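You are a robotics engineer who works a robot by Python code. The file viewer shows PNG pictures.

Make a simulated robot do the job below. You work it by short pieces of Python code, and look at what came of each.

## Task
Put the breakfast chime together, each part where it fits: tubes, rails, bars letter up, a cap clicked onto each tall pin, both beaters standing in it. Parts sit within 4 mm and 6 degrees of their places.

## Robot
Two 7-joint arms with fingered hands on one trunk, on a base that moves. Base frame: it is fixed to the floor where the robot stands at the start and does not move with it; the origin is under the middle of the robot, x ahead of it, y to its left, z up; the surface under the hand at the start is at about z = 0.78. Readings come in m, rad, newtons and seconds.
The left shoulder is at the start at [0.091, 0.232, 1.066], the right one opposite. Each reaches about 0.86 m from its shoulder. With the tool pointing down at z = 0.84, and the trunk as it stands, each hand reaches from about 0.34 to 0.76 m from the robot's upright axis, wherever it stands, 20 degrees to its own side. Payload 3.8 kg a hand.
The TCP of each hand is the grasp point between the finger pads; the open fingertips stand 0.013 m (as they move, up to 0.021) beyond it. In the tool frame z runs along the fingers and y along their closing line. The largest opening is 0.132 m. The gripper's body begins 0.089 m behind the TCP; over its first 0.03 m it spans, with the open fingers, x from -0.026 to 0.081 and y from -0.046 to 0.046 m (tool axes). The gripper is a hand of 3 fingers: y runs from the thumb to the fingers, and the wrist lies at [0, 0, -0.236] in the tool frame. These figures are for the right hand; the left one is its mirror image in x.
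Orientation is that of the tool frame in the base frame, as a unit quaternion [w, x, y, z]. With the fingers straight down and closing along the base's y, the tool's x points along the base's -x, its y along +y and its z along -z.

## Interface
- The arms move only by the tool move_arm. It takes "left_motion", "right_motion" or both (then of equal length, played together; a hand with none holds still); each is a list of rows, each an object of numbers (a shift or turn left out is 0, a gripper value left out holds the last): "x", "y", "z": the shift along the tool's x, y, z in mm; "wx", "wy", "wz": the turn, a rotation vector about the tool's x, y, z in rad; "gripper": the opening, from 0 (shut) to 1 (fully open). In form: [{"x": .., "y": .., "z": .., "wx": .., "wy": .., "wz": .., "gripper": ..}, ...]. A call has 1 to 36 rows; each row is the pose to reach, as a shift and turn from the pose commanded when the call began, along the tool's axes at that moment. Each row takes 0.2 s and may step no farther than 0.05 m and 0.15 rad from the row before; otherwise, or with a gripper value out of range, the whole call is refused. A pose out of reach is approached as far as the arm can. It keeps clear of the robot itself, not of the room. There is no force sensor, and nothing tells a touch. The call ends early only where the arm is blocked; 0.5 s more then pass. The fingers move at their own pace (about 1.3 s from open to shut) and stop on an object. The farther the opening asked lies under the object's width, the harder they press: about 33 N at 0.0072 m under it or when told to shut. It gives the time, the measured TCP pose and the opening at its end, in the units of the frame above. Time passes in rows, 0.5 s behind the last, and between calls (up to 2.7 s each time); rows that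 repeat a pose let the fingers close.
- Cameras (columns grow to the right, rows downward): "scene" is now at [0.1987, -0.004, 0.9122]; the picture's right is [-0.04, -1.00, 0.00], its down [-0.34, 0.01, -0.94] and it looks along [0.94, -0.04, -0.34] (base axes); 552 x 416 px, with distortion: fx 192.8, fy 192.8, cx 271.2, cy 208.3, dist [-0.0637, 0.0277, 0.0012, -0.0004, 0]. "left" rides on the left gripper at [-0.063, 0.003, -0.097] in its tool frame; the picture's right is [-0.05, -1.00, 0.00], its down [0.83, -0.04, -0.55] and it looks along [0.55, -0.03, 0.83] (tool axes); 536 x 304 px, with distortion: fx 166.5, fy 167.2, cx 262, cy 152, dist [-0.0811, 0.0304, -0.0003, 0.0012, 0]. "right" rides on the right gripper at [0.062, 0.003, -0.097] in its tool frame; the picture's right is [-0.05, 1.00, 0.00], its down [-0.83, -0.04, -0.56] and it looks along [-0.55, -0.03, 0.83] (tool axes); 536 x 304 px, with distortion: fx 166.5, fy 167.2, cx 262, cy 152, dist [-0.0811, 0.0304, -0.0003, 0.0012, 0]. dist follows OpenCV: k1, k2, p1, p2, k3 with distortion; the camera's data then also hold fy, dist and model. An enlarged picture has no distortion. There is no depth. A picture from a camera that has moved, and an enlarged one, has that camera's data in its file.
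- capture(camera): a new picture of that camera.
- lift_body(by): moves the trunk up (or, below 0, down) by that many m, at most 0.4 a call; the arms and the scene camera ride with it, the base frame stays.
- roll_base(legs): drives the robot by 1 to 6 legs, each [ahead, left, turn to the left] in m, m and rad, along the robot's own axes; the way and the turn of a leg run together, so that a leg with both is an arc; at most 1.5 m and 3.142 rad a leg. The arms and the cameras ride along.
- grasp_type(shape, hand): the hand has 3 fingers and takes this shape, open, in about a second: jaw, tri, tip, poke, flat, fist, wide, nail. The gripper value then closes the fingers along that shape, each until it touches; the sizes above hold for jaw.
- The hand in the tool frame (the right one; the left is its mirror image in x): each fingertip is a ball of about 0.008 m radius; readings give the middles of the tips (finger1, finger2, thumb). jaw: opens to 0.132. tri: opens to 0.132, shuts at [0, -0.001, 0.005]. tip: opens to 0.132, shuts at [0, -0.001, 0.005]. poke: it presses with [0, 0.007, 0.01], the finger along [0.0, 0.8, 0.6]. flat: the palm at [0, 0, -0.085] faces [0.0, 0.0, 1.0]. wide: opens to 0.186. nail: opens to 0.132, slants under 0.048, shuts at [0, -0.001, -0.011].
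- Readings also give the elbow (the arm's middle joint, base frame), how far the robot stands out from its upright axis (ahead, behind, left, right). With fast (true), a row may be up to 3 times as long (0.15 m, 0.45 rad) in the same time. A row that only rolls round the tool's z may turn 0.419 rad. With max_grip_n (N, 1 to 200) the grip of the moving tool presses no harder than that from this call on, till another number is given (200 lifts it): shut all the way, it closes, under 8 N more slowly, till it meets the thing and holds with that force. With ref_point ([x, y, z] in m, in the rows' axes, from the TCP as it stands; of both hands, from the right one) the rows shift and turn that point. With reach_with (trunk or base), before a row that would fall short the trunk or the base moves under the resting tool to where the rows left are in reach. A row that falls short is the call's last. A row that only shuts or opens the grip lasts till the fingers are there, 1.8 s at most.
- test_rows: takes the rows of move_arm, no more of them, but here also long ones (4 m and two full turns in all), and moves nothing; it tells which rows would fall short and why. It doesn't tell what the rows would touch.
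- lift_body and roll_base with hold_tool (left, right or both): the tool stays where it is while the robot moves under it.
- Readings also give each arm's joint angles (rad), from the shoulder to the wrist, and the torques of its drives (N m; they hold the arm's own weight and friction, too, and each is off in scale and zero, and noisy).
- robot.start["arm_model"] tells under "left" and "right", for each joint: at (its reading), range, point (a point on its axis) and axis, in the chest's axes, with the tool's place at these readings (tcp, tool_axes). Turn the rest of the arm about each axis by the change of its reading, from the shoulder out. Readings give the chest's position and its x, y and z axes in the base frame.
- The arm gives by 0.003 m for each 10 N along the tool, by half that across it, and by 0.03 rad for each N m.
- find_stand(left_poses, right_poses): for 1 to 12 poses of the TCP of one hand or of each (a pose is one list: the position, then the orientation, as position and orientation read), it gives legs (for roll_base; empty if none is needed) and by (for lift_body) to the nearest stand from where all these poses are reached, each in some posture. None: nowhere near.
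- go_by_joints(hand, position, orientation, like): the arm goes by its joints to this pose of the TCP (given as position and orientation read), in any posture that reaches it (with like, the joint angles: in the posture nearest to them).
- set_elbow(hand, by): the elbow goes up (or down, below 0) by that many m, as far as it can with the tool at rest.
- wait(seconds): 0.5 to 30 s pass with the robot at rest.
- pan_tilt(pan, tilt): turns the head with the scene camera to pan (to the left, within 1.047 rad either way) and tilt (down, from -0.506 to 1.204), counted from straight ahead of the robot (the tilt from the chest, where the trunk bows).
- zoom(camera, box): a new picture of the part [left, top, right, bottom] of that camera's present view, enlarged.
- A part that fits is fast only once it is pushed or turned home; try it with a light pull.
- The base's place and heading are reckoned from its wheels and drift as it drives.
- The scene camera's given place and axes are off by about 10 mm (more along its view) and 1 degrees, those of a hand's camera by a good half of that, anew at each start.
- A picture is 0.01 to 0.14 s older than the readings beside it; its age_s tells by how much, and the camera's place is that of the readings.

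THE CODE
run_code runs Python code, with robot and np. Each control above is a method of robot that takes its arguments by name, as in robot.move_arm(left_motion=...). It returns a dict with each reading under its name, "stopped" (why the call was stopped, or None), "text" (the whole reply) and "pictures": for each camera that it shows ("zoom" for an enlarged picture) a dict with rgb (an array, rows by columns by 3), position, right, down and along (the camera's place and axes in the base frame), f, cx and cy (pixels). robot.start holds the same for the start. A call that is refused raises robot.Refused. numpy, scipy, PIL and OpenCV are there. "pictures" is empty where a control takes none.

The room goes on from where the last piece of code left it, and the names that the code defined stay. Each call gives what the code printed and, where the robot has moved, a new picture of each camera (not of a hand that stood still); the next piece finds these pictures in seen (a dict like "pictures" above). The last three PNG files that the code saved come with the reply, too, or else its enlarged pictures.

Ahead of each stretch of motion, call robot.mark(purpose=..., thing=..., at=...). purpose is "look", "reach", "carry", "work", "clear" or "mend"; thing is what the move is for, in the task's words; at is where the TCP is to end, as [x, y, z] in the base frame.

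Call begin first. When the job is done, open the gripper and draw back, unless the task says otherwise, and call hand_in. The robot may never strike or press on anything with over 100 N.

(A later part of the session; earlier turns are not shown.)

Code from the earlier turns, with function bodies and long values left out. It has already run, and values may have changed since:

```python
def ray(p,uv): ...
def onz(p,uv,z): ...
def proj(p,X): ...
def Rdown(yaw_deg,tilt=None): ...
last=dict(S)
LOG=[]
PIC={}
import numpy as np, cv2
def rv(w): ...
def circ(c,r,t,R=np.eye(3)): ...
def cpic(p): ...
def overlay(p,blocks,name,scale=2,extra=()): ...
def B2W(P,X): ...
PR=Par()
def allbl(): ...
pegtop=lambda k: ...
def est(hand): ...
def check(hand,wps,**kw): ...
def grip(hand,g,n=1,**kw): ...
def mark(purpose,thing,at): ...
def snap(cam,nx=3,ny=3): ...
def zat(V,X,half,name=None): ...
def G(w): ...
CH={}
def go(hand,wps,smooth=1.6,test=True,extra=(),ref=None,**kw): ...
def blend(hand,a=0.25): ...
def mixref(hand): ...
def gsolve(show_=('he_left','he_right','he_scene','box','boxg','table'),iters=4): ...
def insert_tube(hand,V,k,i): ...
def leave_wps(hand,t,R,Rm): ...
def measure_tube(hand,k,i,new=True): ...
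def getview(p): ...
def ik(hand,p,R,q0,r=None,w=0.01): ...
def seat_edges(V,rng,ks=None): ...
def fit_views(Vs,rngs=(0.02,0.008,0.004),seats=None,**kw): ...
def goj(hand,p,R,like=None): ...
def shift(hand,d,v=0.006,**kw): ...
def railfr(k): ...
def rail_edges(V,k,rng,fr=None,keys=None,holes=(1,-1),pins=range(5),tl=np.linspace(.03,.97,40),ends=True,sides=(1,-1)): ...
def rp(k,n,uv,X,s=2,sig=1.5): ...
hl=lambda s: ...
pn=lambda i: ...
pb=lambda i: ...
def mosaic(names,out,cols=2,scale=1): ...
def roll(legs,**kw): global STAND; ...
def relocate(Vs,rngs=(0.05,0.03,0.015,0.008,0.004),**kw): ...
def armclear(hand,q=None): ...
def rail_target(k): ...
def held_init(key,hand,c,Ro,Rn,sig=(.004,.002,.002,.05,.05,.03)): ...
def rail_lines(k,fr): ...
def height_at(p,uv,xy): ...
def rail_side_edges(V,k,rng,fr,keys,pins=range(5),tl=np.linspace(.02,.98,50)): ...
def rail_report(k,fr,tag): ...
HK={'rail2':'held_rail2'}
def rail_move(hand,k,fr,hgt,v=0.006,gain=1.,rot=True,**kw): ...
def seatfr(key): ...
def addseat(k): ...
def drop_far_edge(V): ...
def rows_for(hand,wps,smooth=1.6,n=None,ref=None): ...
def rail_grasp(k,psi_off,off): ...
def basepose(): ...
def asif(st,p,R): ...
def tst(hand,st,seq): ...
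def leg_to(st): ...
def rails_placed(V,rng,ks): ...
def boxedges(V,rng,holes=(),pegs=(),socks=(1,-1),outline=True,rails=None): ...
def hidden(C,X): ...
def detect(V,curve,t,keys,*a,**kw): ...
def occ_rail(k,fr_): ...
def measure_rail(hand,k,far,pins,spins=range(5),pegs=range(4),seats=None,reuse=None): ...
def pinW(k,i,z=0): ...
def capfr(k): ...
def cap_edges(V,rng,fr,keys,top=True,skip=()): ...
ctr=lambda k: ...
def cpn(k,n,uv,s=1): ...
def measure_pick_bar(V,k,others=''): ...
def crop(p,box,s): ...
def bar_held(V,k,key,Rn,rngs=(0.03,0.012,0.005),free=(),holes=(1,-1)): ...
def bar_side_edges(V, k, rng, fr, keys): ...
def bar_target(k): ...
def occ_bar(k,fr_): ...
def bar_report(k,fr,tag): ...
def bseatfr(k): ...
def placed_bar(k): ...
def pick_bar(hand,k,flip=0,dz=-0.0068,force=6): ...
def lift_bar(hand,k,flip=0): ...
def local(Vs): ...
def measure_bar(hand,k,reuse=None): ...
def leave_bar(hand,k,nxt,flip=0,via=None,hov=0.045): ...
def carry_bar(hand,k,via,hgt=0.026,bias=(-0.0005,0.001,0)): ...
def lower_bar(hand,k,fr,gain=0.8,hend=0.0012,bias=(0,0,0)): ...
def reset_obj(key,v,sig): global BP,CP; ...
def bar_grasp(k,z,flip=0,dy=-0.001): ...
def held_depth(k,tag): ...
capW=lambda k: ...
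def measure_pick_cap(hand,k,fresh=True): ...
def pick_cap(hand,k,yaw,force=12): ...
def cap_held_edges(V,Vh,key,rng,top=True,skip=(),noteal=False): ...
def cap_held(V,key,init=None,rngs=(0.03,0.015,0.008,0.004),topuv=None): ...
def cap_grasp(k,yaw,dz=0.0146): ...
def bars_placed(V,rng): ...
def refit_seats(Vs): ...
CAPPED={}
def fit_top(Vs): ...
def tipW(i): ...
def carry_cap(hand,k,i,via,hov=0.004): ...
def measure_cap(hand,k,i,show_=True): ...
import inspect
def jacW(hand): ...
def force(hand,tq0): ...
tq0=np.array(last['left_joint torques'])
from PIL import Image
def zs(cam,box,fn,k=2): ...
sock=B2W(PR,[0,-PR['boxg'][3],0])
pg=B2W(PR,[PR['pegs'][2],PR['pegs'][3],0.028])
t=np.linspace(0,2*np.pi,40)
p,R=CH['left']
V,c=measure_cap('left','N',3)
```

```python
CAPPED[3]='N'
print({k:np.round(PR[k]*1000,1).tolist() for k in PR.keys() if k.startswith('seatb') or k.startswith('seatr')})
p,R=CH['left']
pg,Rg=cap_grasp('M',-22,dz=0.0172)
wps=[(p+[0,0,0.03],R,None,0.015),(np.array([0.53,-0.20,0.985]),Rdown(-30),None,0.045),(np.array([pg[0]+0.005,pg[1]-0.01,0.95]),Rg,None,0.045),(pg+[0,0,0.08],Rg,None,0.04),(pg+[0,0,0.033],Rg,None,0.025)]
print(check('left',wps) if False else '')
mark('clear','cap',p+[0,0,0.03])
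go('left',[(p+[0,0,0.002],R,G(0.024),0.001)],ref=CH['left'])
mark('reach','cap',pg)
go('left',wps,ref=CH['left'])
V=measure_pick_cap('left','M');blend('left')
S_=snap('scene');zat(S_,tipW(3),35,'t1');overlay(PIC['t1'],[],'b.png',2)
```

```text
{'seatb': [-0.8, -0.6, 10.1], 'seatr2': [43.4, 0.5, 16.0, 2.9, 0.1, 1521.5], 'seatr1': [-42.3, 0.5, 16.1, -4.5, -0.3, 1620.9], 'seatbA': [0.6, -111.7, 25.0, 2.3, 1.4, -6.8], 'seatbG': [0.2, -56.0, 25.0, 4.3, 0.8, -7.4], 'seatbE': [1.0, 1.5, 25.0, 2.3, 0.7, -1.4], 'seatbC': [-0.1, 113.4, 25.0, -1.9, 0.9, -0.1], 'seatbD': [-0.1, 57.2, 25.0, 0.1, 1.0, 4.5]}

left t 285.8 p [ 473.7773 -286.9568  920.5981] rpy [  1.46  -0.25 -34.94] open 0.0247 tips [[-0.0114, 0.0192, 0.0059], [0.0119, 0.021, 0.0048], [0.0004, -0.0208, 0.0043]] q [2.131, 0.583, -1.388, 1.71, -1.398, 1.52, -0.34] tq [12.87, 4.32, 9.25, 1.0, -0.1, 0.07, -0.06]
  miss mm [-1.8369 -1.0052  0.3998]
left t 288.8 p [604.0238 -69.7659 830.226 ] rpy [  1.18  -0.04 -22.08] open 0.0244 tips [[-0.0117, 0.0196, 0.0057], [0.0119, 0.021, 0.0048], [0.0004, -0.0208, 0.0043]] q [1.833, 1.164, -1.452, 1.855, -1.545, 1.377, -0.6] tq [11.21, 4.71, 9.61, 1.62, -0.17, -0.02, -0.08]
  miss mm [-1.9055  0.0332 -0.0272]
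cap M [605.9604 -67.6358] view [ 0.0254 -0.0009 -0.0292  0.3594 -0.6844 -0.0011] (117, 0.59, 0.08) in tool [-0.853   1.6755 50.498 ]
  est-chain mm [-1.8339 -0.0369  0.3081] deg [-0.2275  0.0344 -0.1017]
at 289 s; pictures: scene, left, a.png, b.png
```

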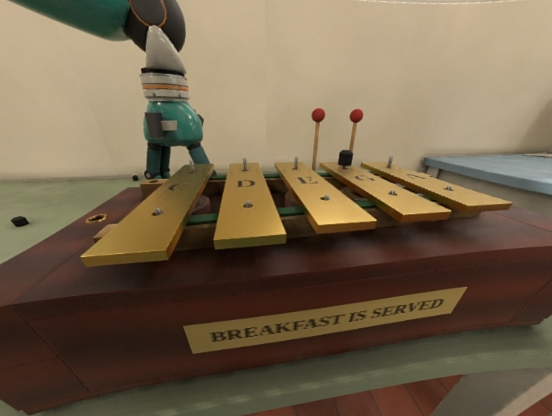

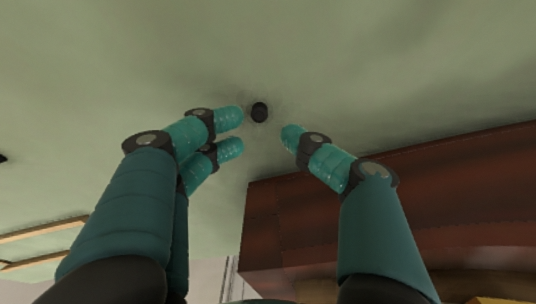

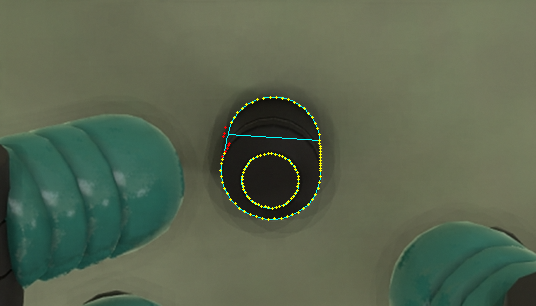

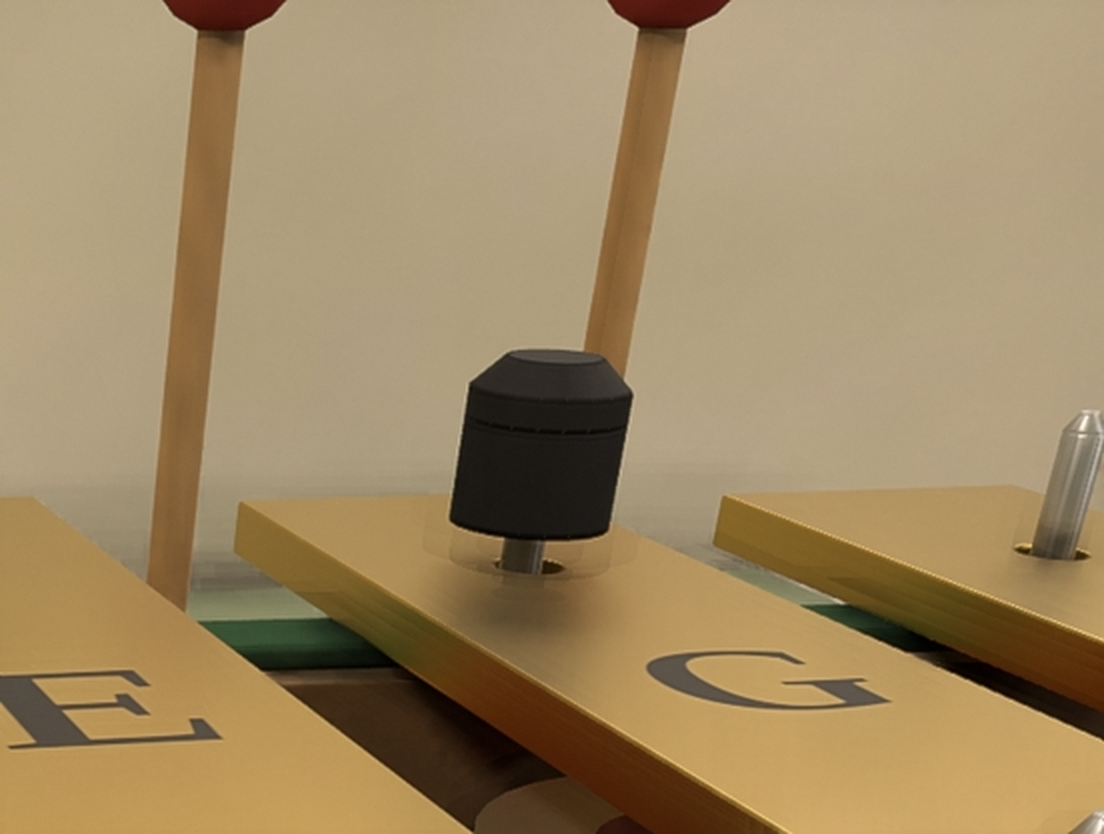

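```python
def cap_grasp(k,yaw,dz=0.0156):
    R=Rdown(yaw)@rv([-0.025,0,0]);return capW(k)+[0,0,dz]-R@[0,0.0023,0],R
def pick_cap(hand,k,yaw,force=5):
    pg,R=cap_grasp(k,yaw);go(hand,[(pg+[0,0,0.012],R,None,0.016),(pg,R,None,0.007)],ref=mixref(hand))
    V=measure_pick_cap(hand,k,fresh=False);pg,R=cap_grasp(k,yaw);e=est(hand)[0]-pg;print('err',e*1000)
    if e[2]>0.0008 or e[2]<-0.0016 or np.linalg.norm(e[:2])>0.0025: shift(hand,-e*0.8,v=0.003)
    grip(hand,0,max_grip_n=force)
    V=snap(hand,1,1);L=len(LOG);zat(V,capW(k)+[0,0,0.008],26,'zc%d'%L);key='held_cap%s_%d'%(k,L)
    p,R=est(hand);c=R.T@(capW(k)-p)
    cap_held(V,key,init=[0,0.0015,c[2],0.025,0,0]);HK['cap'+k]=key
    overlay(PIC['zc%d'%L],allbl(),'a.png',2);return V
V=pick_cap('left','M',-22)
```

```text
left t 290.1 p [605.4164 -68.8508 794.9268] rpy [  1.2   -0.07 -22.11] open 0.0244 tips [[-0.0117, 0.0196, 0.0057], [0.0119, 0.021, 0.0048], [0.0004, -0.0208, 0.0043]] q [1.773, 1.134, -1.473, 1.833, -1.606, 1.325, -0.597] tq [11.36, 4.8, 9.48, 1.98, -0.08, -0.02, -0.08]
  miss mm [ 0.3173  0.9169 -0.7264]
cap M [605.9608 -67.6358] view [-0.3755 -0.0711  0.2376  0.1836 -0.5619  0.0113] (115, 0.66, 0.11) in tool [ 0.0914  1.5478 15.0437]
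err [ 0.2199  0.3673 -0.5361]
left t 291.4 p [605.7022 -68.4075 795.0783] rpy [  1.21  -0.08 -22.06] open 0.0065 tips [[-0.0114, 0.008, 0.0047], [0.0126, 0.0104, 0.0055], [0.0003, -0.0126, 0.0039]] q [1.773, 1.136, -1.473, 1.833, -1.606, 1.325, -0.597] tq [10.99, 4.38, 9.22, 2.15, -0.09, 0.07, 0.02]
held_capM_141 [ 0.64  1.54 14.16] tilt in tool deg [1.6 0.3] (78, 0.68, 0.05) bottom [606.0032 -67.0336 780.9182]
at 291 s; pictures: scene, left, a.png
```

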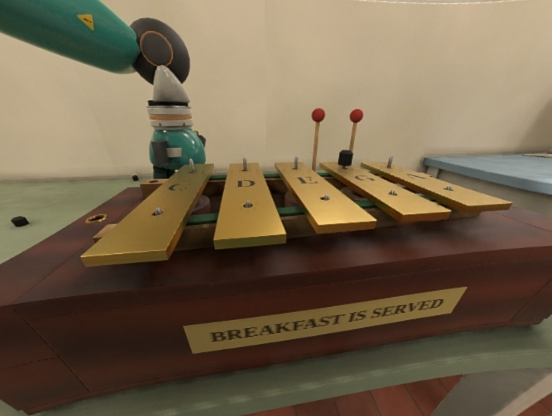

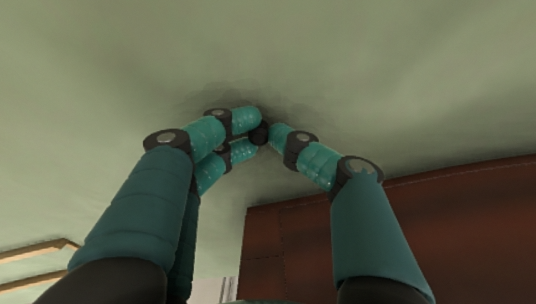

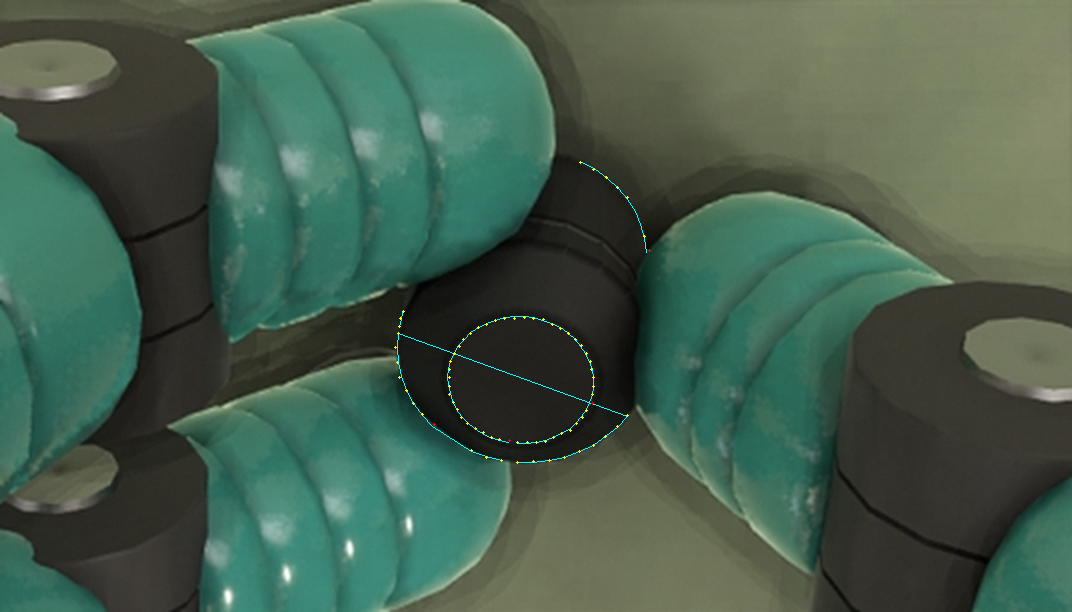

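```python
blend('left',0.5)
carry_cap('left','M',2,[(np.array([0.595,-0.075,0.93]),-24),(np.array([0.545,-0.14,0.975]),-30),(np.array([0.495,-0.21,0.975]),-35)],hov=0.004)
V,c=measure_cap('left','M',2)
```

```text
est-chain mm [ 0.0973  0.7434 -0.4947] deg [-0.2583  0.0192 -0.1133]
left t 294.7 p [ 479.8686 -233.1991  938.2595] rpy [  1.41  -0.26 -34.66] open 0.0062 tips [[-0.0116, 0.0077, 0.0054], [0.0126, 0.0104, 0.0055], [-0.0009, -0.0112, 0.0043]] q [2.126, 0.756, -1.349, 1.876, -1.367, 1.548, -0.333] tq [11.79, 4.47, 9.52, 1.13, -0.11, -0.01, 0.07]
  miss mm [-1.2739 -2.6527  0.7827]
held_capM_142 [ 0.05  2.45 13.49] tilt in tool deg [ 2.2 -0.7] (77, 0.87, 0.03) bottom [ 481.9674 -230.6371  924.5297]
[('v_left_142', (387, 0.49, 0.07), [0.7, 0.3, -0.4, 2.7, 0.1, -0.7]), ('v_scene_142', (818, 0.57, 0.14), [0.3, -0.4, 0.1, 0.1, 0.6, 0.6])]
cap bottom - pin tip mm [ 1.1  -1.78  4.75] lean deg [-0.3  1. ]
at 295 s; pictures: scene, left, a.png, b.png
```

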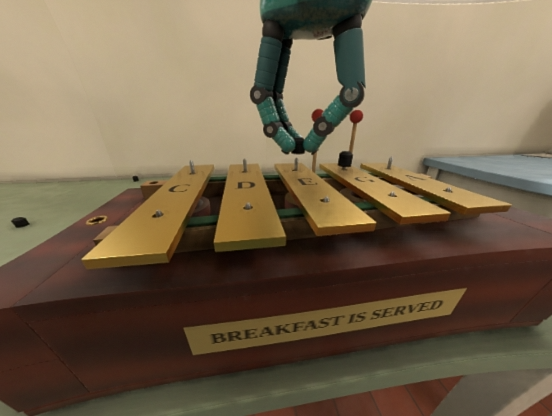

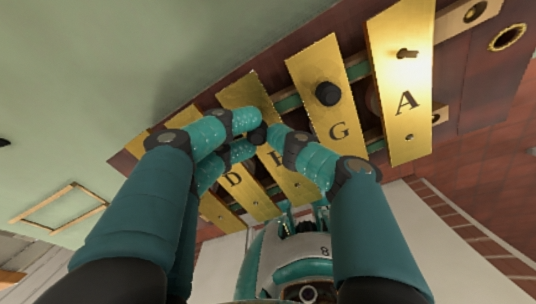

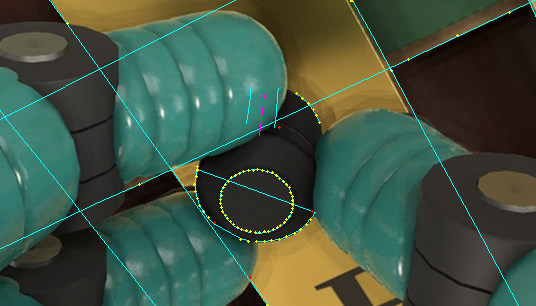

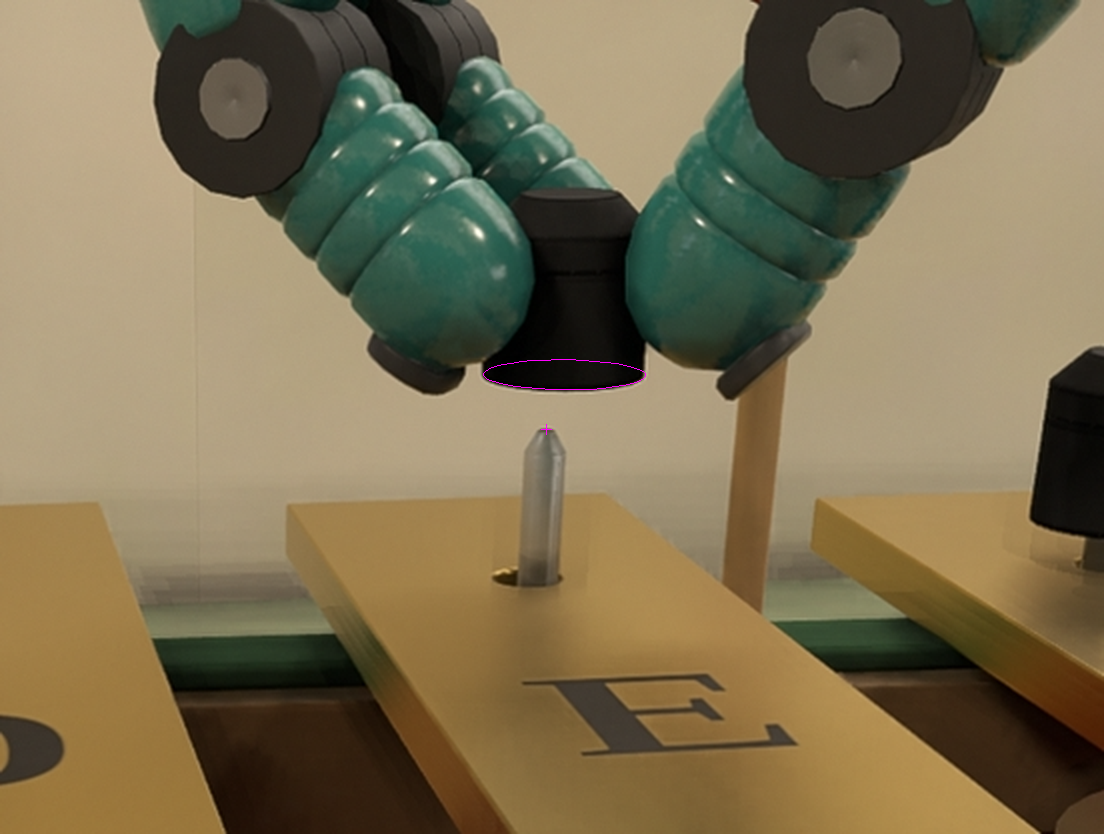

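```python
def cap_on(hand,k,i,c,depth=0.0086):
    d=tipW(i)-c;p,R=CH[hand];xy=np.r_[d[:2]*0.85,0]
    mark('carry','cap',est(hand)[0]+xy+[0,0,d[2]-depth])
    go(hand,[(p+xy+[0,0,d[2]+0.002],R,None,0.0025),(p+xy+[0,0,d[2]-depth],R,None,0.0035)],ref=CH[hand],smooth=0.8)
    return measure_cap(hand,k,i)
V,c=cap_on('left','M',2,c);tq0=np.array(last['left_joint torques'])
```

```text
left t 296.1 p [ 480.5991 -231.1209  924.8724] rpy [  1.45  -0.15 -34.66] open 0.0059 tips [[-0.0116, 0.0077, 0.0054], [0.0126, 0.0104, 0.0055], [-0.0009, -0.0112, 0.0043]] q [2.11, 0.757, -1.372, 1.888, -1.386, 1.525, -0.33] tq [11.8, 4.72, 8.51, 0.78, -0.29, 0.38, -0.04]
  miss mm [ 0.3881 -2.0882  0.742 ]
held_capM_143 [ 0.15  1.82 13.02] tilt in tool deg [ 3.7 -0.5] (78, 1.05, 0.1) bottom [ 481.6529 -228.9897  911.8607]
[('v_left_143', (340, 0.59, 0.1), [0.3, 0.5, -0.8, 1.7, 0.1, -0.4]), ('v_scene_143', (809, 0.58, 0.15), [0.2, -0.2, 0.0, -0.1, 0.2, 0.5])]
cap bottom - pin tip mm [ 0.23 -0.03 -8.35] lean deg [0.7 2.1]
at 296 s; pictures: scene, left, a.png, b.png
```

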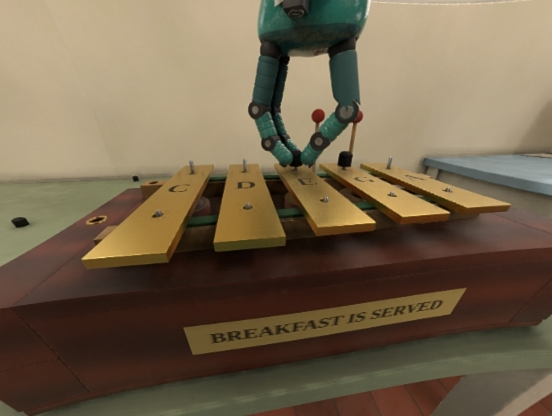

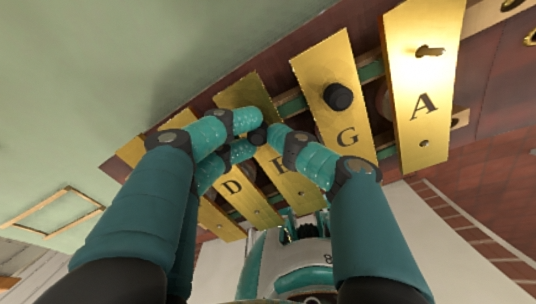

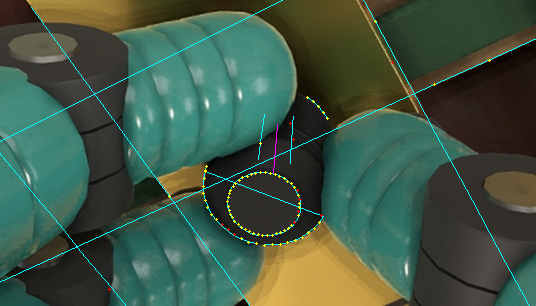

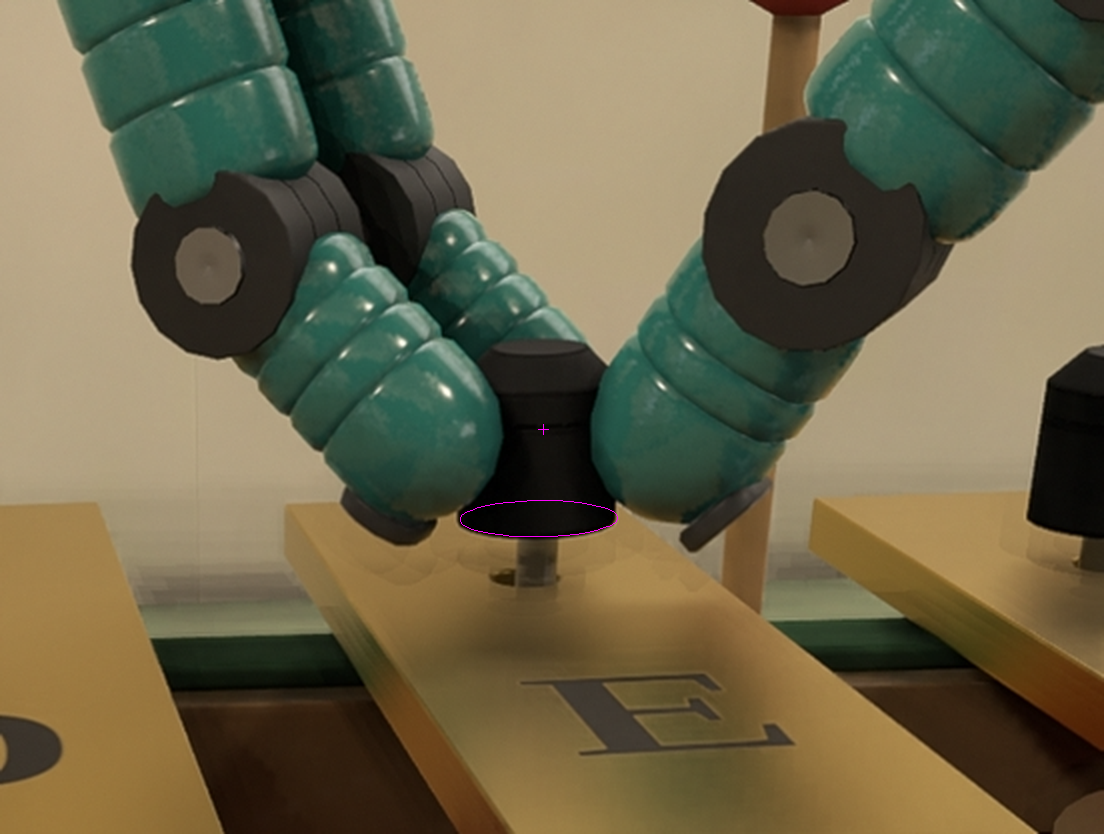

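```python
from scipy import ndimage as ndi
def cap_depth(i,S_=None,fit=True):
    """depth of the pin in the cap from the cap's top outline in the scene camera"""
    if S_ is None: S_=snap('scene')
    n='zd%d_%d'%(len(LOG),i);zat(S_,tipW(i),35,n)
    if fit: fit_top([S_])
    pic=cpic(PIC[n]);im=PIC[n]['rgb'].astype(float).mean(2);t=np.linspace(0,2*np.pi,90)
    def top(d):
        uv=proj(pic,circ(tipW(i)+[0,0,PR['capg'][3]-d],PR['capg'][2],t,np.eye(3)));return uv[np.argmin(uv[:,1])],uv.mean(0)
    (a,m),(b,_)=top(0.009),top(0.010);res=[]
    for du in (-8,-4,0,4,8):
        vs=np.arange(a[1]-12,a[1]+16,0.1);pr=ndi.map_coordinates(im,[vs,np.full_like(vs,m[0]+du)],order=1);g=ndi.gaussian_filter1d(pr,6,order=1);res.append(vs[np.argmin(g)])
    d=9+(np.median(res)-a[1])/(b[1]-a[1]);print('pin',i,'depth mm',round(d,2),np.round(res,1));return d
def cap_press(hand,k,i,by=0.009):
    p,R=CH[hand];s=-R[:,1]*0.0008;s[2]=0;tq0=np.array(last[hand+'_joint torques'])
    mark('work','cap',est(hand)[0]+[0,0,-0.004])
    go(hand,[(p+s+[0,0,-0.001],R,0,0.0012),(p+s+[0,0,-by],R,0,0.002)],ref=CH[hand],max_grip_n=20,smooth=0.5)
    force(hand,tq0);S_=snap('scene');cap_depth(i,S_)
    for j in CAPPED: cap_depth(j,S_,fit=False)
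    overlay(PIC['zd%d_%d'%(len(LOG),i)],[],'b.png',2)
cap_depth(2);cap_depth(3)
cap_press('left','M',2)
```

```text
[('v_scene_143', (813, 0.44, 0.15), [0.2, -0.2, 0.1, -0.4, 0.1, -0.1])]
pin 2 depth mm 8.02 [159.6 176.7 161.6 165.4 169.4]
[('v_scene_143', (814, 0.44, 0.15), [0.2, -0.2, 0.1, -0.4, 0.1, -0.0])]
pin 3 depth mm 10.23 [175.6 175.7 175.8 176.  176.6]
left t 297.6 p [ 479.0008 -233.1207  918.9367] rpy [  1.46  -0.42 -34.7 ] open 0.0042 tips [[-0.0115, 0.0022, 0.0033], [0.0121, 0.0096, 0.0031], [-0.0004, -0.0082, 0.0021]] q [2.101, 0.75, -1.377, 1.894, -1.401, 1.515, -0.321] tq [9.66, 3.3, 4.91, 1.52, -0.23, 0.76, 0.06]
  miss mm [-0.7515 -3.4329  3.8062]
force on thing N (base) [-0.7  1.1 -7.8] z only -8.5
[('v_scene_144', (814, 0.43, 0.13), [0.3, -0.3, 0.1, -0.2, 0.1, 0.2])]
pin 2 depth mm 11.31 [185.1 185.  161.5 184.5 163.2]
pin 3 depth mm 10.23 [176.7 176.7 176.8 177.5 177.5]
at 298 s; pictures: scene, left, b.png
```

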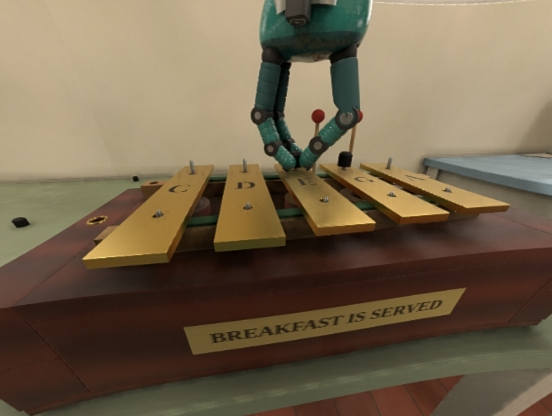

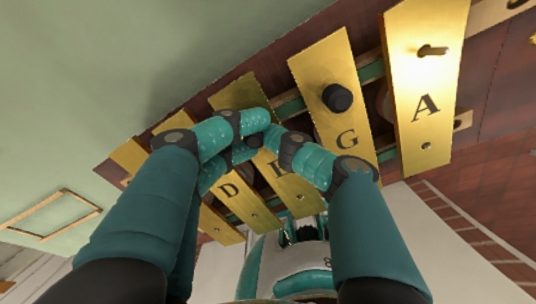

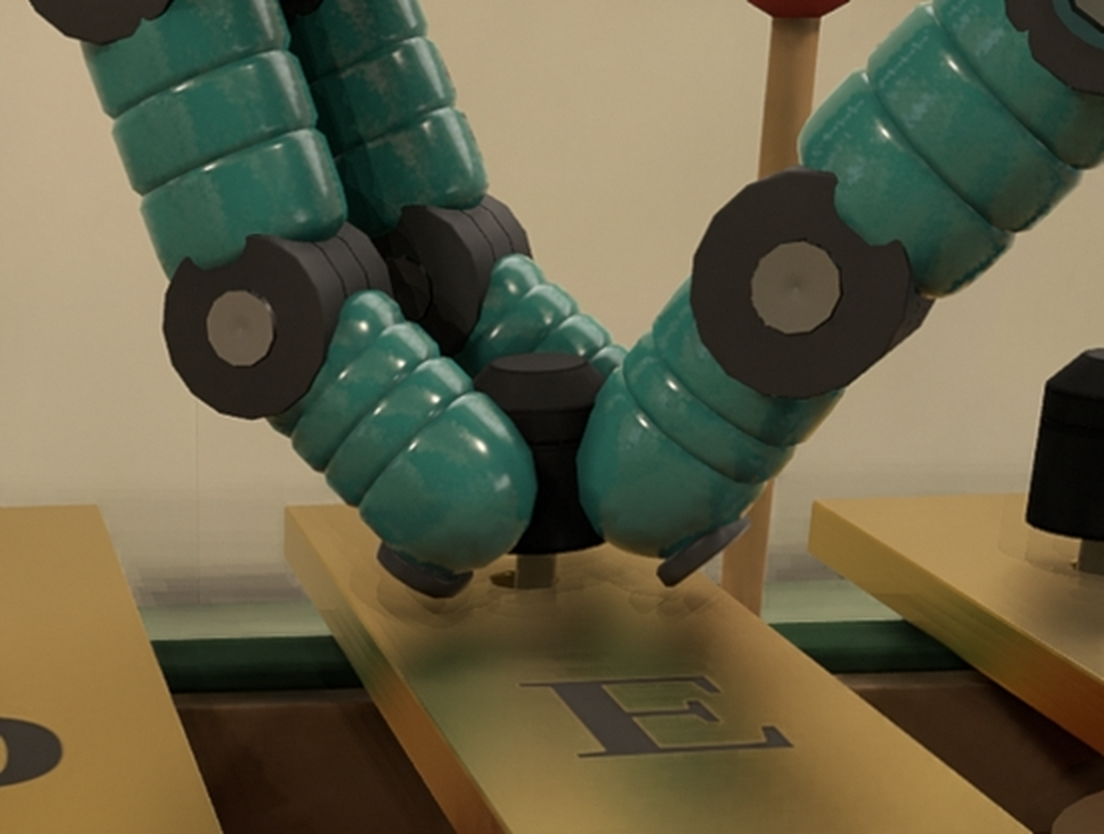

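```python
def cap_depth(i,S_=None,fit=True,fn=None,dus=(-6,-3,0,3,6)):
    """depth of the pin in the cap from the cap's lower rim in the scene camera"""
    if S_ is None: S_=snap('scene')
    n='zd%d_%d'%(len(LOG),i);zat(S_,tipW(i),35,n)
    if fit: fit_top([S_])
    pic=cpic(PIC[n]);im=PIC[n]['rgb'].astype(float).mean(2);t=np.linspace(0,2*np.pi,180)
    def low(d):
        uv=proj(pic,circ(tipW(i)-[0,0,d],PR['capg'][0],t,np.eye(3)));m=uv.mean(0);lo=uv[uv[:,1]>m[1]+(uv[:,0]-m[0])*np.polyfit(uv[:,0],uv[:,1],1)[0]];lo=lo[np.argsort(lo[:,0])];return lo,m
    (a,m),(b,_)=low(0.009),low(0.010);res=[]
    for du in (-4,0,4,13,16,19):
        u=m[0]+du;va,vb=np.interp(u,*a.T),np.interp(u,*b.T)
        vs=np.arange(va-9,va+13,0.1);pr=ndi.map_coordinates(im,[vs,np.full_like(vs,u)],order=1);g=ndi.gaussian_filter1d(pr,6,order=1);res.append(9+(vs[np.argmax(g)]-va)/(vb-va))
    d=np.median(res);print('pin',i,'depth mm',round(d,2),np.round(res,1))
    if fn: overlay(PIC[n],[],fn,2,extra=[circ(tipW(i)+[0,0,PR['capg'][3]-0.01],PR['capg'][2],t,np.eye(3)),circ(tipW(i)-[0,0,0.01],PR['capg'][0],t,np.eye(3))])
    return d
S_=snap('scene');cap_depth(2,S_,fn='a.png');cap_depth(3,S_,fit=False,fn='b.png')
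```

```text
[('v_scene_144', (812, 0.43, 0.14), [0.3, -0.3, 0.1, -0.3, -0.1, 0.1])]
pin 2 depth mm 9.7 [9.9 9.8 9.7 9.7 9.6 9.6]
pin 3 depth mm 9.98 [10.  10.  10.   9.9 10.  10. ]
at 298 s; pictures: a.png, b.png
```

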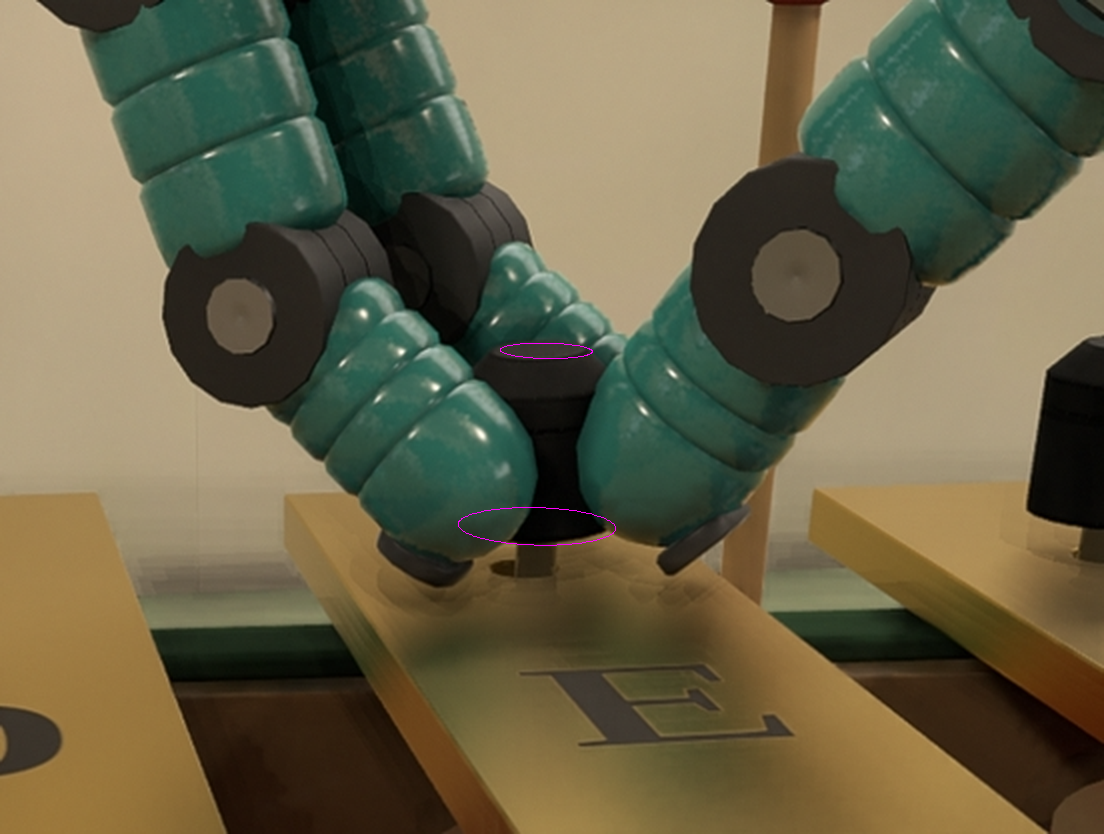

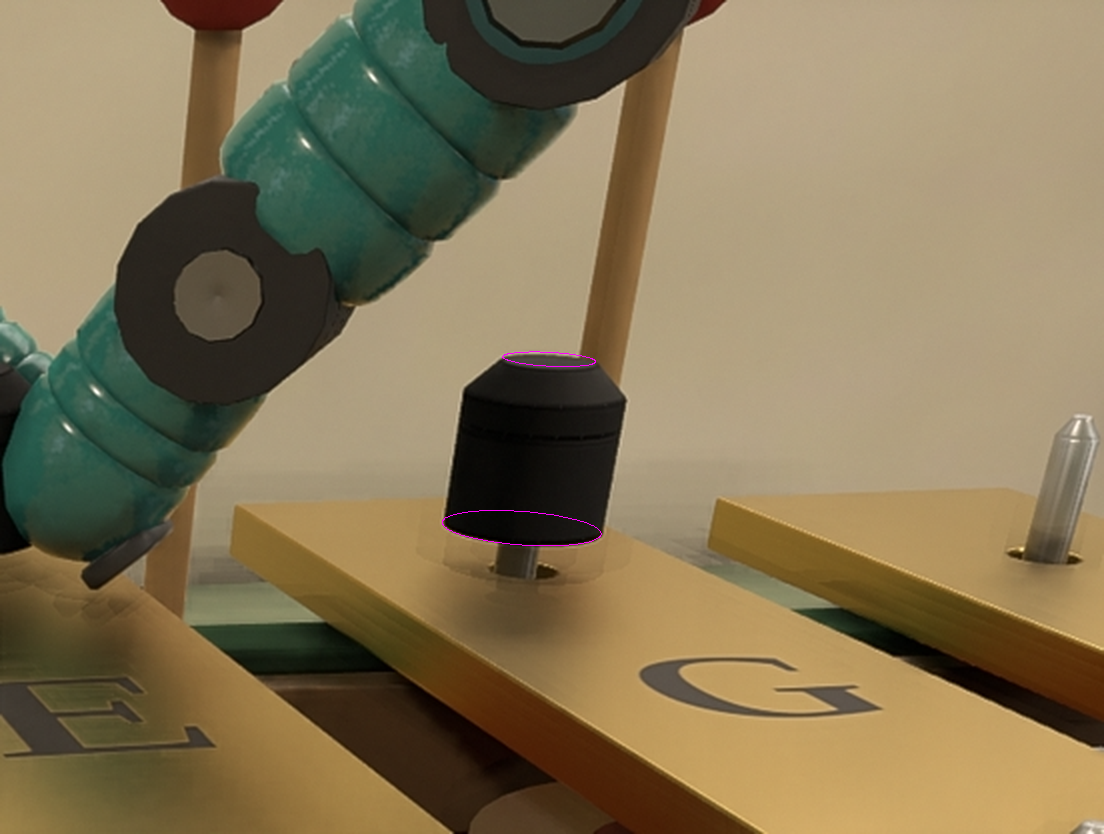

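```python
p,R=CH['left']
go('left',[(p+[0,0,-0.003],R,0,0.0015)],ref=CH['left'],max_grip_n=20)
force('left',tq0);S_=snap('scene');cap_depth(2,S_,fn='a.png')
V=snap('left',1,1);zat(V,tipW(2),30,'t1');overlay(PIC['t1'],[],'b.png',2)
```

```text
left t 298.6 p [ 479.6439 -233.2655  917.8734] rpy [  1.76  -0.35 -34.85] open 0.0049 tips [[-0.0123, 0.0022, 0.0026], [0.0121, 0.0096, 0.0031], [-0.0004, -0.0082, 0.0021]] q [2.101, 0.745, -1.379, 1.89, -1.403, 1.518, -0.323] tq [7.98, 3.94, 3.52, 1.54, -0.49, 0.82, -0.04]
  miss mm [-0.1085 -3.5777  5.743 ]
force on thing N (base) [  1.    2.3 -11.7] z only -12.4
[('v_scene_145', (818, 0.43, 0.14), [0.3, -0.3, -0.1, -0.3, 0.0, 0.2])]
pin 2 depth mm 10.09 [10.2 10.2 10.1 10.  10.  10. ]
at 299 s; pictures: scene, a.png, b.png
```

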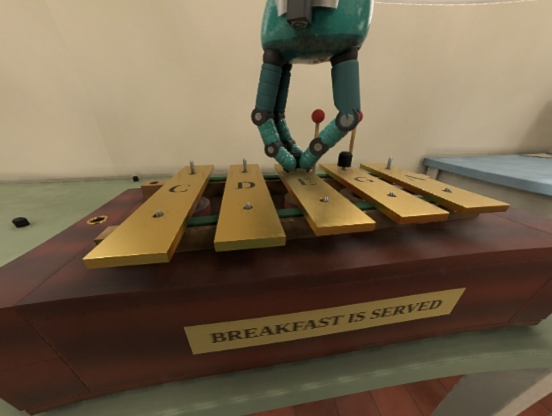

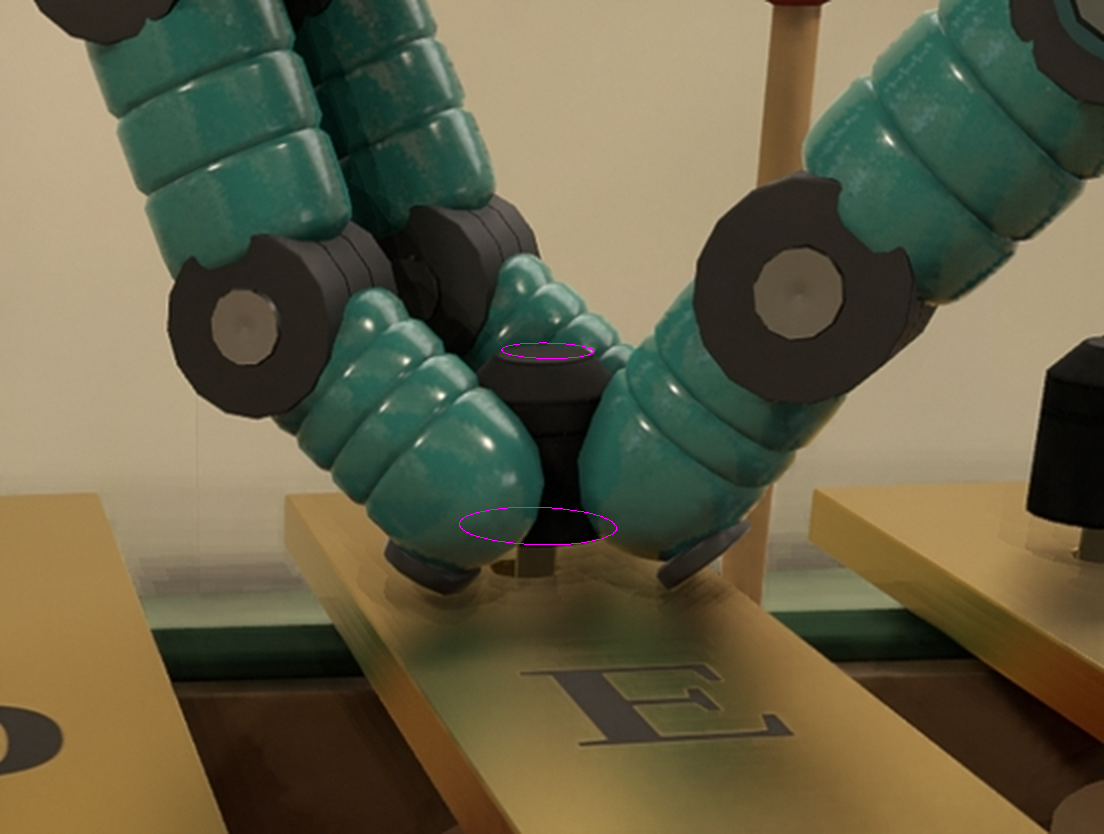

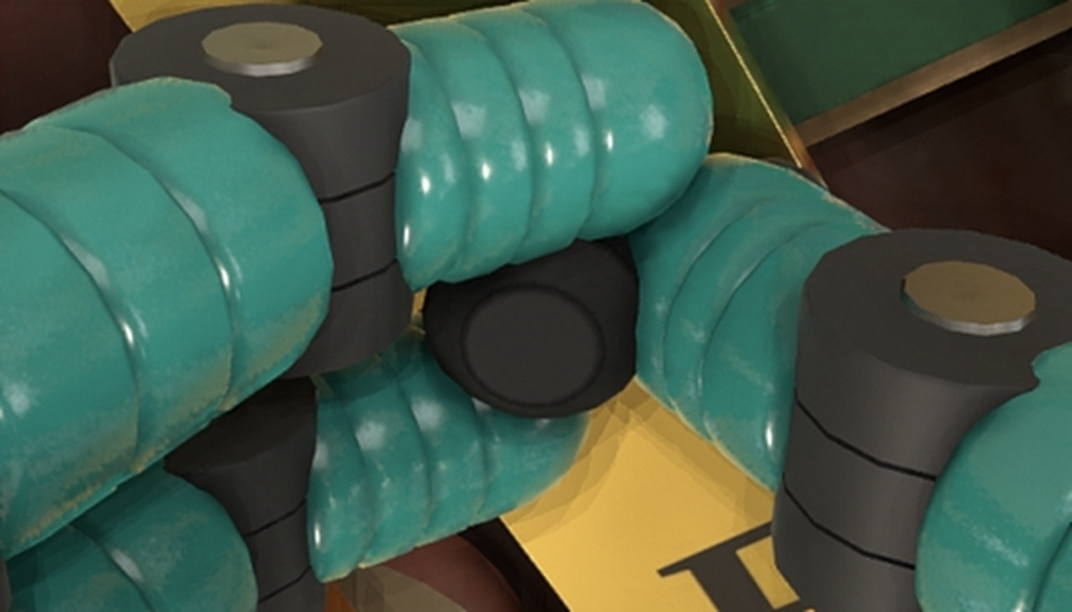

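```python
def cap_pull(hand,i,by=0.0085):
    p,R=CH[hand];mark('work','cap',est(hand)[0]+[0,0,0.004]);S0=snap('scene',1,1);n0='zp%d'%len(LOG);zat(S0,tipW(i),35,n0)
    go(hand,[(p+[0,0,by],R,0,0.003)],ref=CH[hand],max_grip_n=5)
    S1=snap('scene',1,1);n1='zp%d'%len(LOG);zat(S1,tipW(i),35,n1)
    a=PIC[n0]['rgb'];b=PIC[n1]['rgb'];Image.fromarray(np.hstack([a,b])).resize((1656,624),Image.LANCZOS).save('a.png')
cap_pull('left',2)
```

```text
left t 299.7 p [ 480.8876 -232.2029  920.3161] rpy [  1.73  -0.11 -34.83] open 0.0034 tips [[-0.0124, 0.0051, 0.0042], [0.0121, 0.0096, 0.0031], [-0.0006, -0.0103, 0.0032]] q [2.105, 0.749, -1.375, 1.89, -1.396, 1.524, -0.325] tq [11.3, 5.41, 8.24, 1.07, -0.33, 1.11, 0.01]
  miss mm [ 1.1353 -2.5151 -0.3144]
at 300 s; pictures: scene, a.png
```

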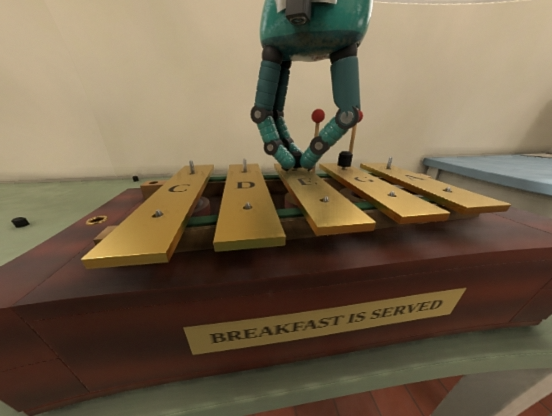

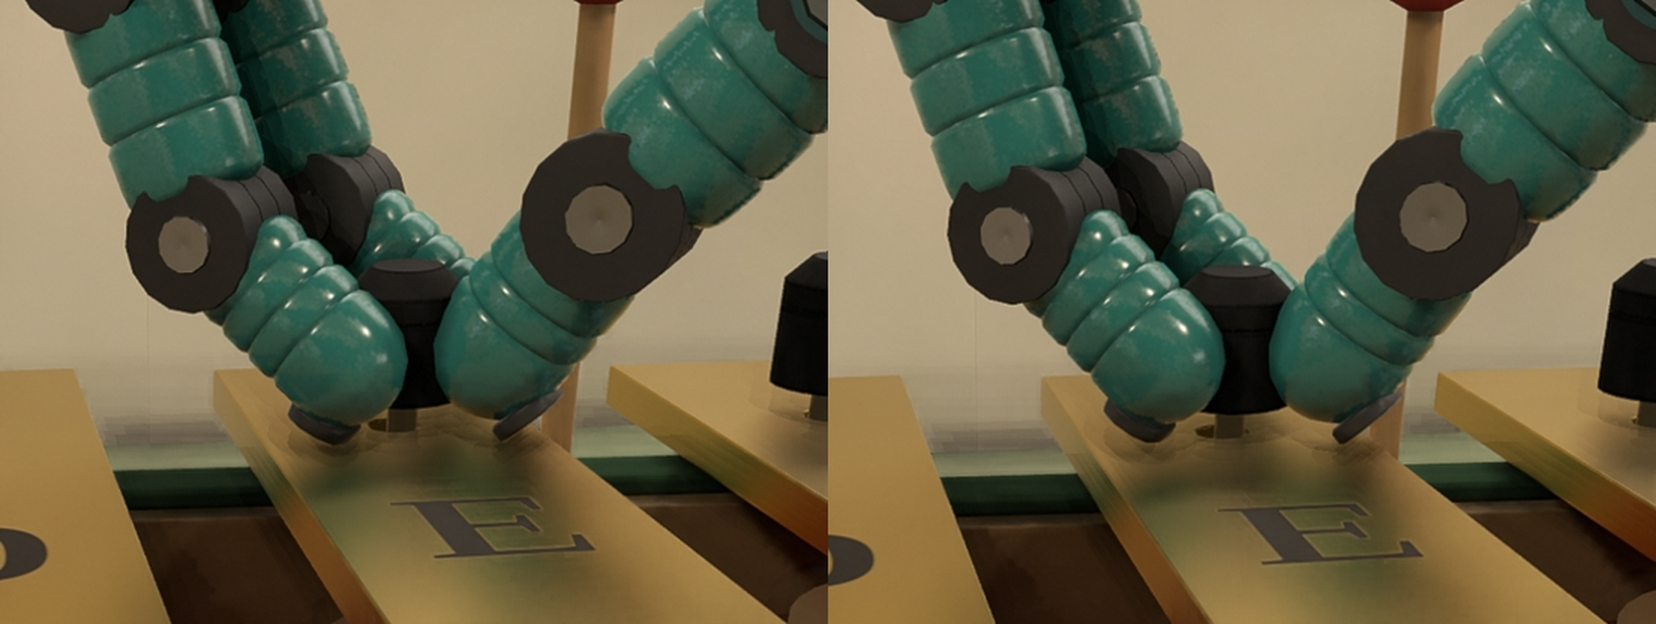

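```python
cap_pull('left',2,0.003);force('left',tq0)
```

```text
left t 300.6 p [ 480.5011 -230.6089  921.1601] rpy [  1.77  -0.08 -34.76] open 0.004 tips [[-0.0127, 0.0065, 0.0053], [0.0118, 0.0085, 0.0053], [-0.0006, -0.0103, 0.0032]] q [2.107, 0.75, -1.374, 1.89, -1.393, 1.527, -0.323] tq [13.14, 5.39, 10.15, 1.1, 0.06, 1.25, -0.04]
  miss mm [ 0.7488 -0.9212 -2.4704]
force on thing N (base) [-1.5  2.6  5.8] z only 4.3
at 301 s; pictures: scene, a.png
```

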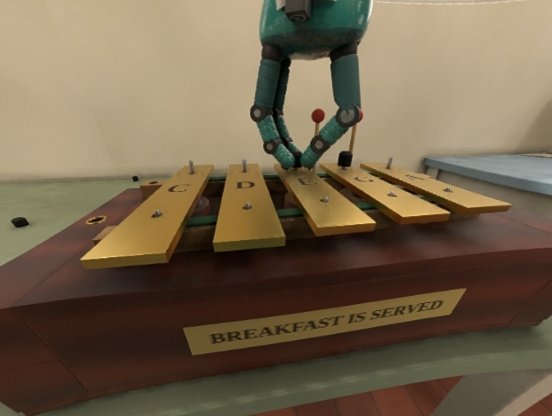

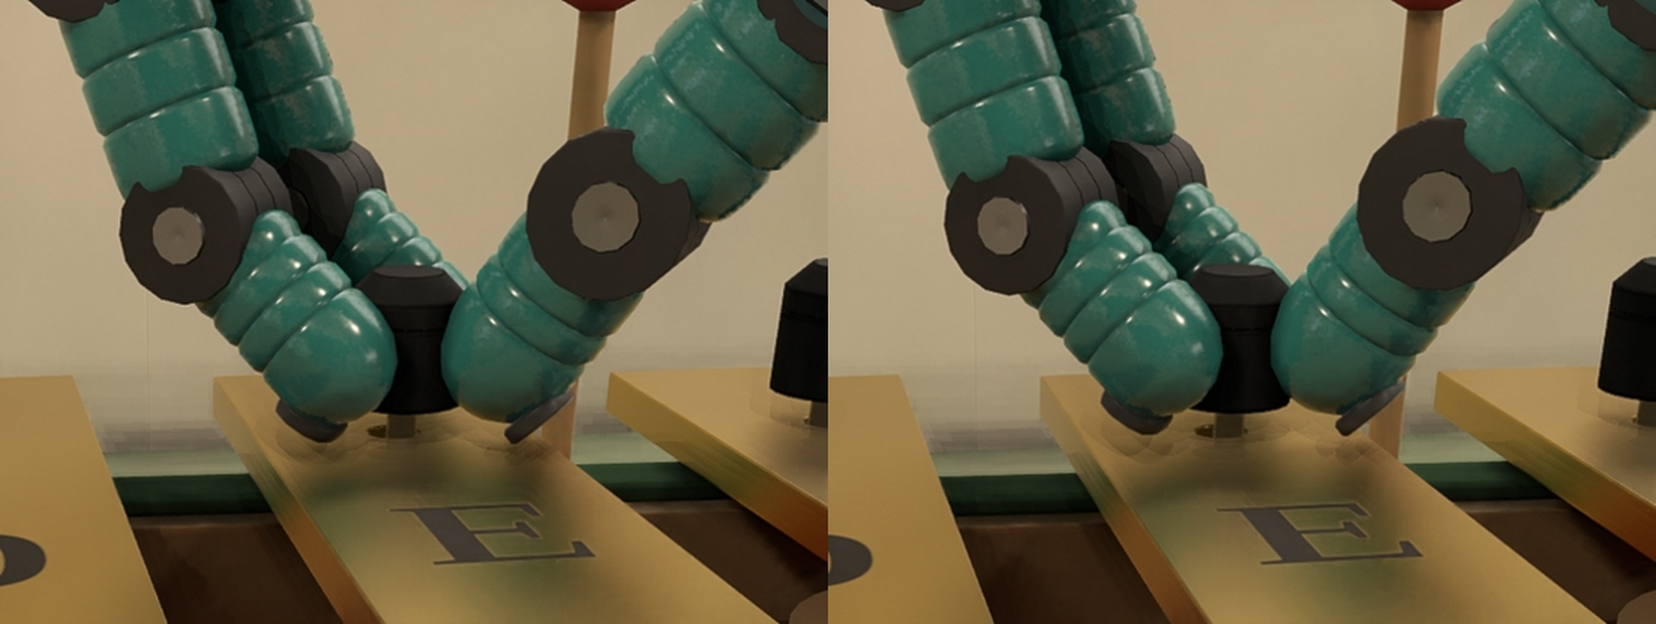

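```python
CAPPED[2]='M'
p,R=CH['left']
pg,Rg=cap_grasp('L',-5,dz=0.0172)
wps=[(p+[0,0,0.03],R,None,0.015),(np.array([0.53,-0.12,0.985]),Rdown(-30),None,0.048),(np.array([0.62,0.13,0.93]),Rdown(-12),None,0.048),(pg+[0,-0.005,0.08],Rg,None,0.04),(pg+[0,0,0.033],Rg,None,0.025)]
mark('clear','cap',p+[0,0,0.03])
go('left',[(p+[0,0,0.001],R,G(0.024),0.001)],ref=CH['left'])
mark('reach','cap',pg)
go('left',wps,ref=CH['left'])
V=measure_pick_cap('left','L');blend('left')
S_=snap('scene');cap_depth(2,S_,fn='b.png');cap_depth(3,S_,fit=False)
```

```text
left t 302.2 p [ 480.4634 -230.2286  923.8119] rpy [  1.85  -0.19 -34.77] open 0.0257 tips [[-0.0132, 0.0201, 0.0052], [0.0118, 0.0205, 0.0054], [-0.0002, -0.0211, 0.0041]] q [2.11, 0.752, -1.372, 1.89, -1.391, 1.529, -0.325] tq [12.14, 3.38, 9.56, 1.28, -0.05, 0.1, -0.03]
  miss mm [ 0.7111 -0.5408 -0.8185]
left t 306.1 p [652.1135 237.5306 830.6755] rpy [ 1.49  0.11 -4.86] open 0.0257 tips [[-0.0132, 0.0201, 0.0052], [0.0118, 0.0205, 0.0054], [-0.0002, -0.0211, 0.0041]] q [1.616, 1.737, -1.496, 1.641, -1.386, 1.23, -1.14] tq [6.9, 7.24, 9.49, 1.1, -0.04, 0.07, 0.05]
  miss mm [-0.2652  0.4067  0.4223]
cap L [652.3547 238.505 ] view [ 0.0068  0.0278 -0.5421  0.7715 -0.6214 -0.    ] (118, 0.45, 0.01) in tool [ 0.1551 -0.8807 49.9334]
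  est-chain mm [ 0.1312  0.9058 -0.2036] deg [0.1098 0.0362 0.155 ]
[('v_scene_149', (824, 0.38, 0.12), [0.2, -0.4, 0.1, -0.2, 0.1, 0.1])]
pin 2 depth mm 9.98 [10.  10.  10.  10.   9.9 10. ]
pin 3 depth mm 9.96 [10.  10.   9.9  9.9 10.  10. ]
at 306 s; pictures: scene, left, a.png, b.png
```

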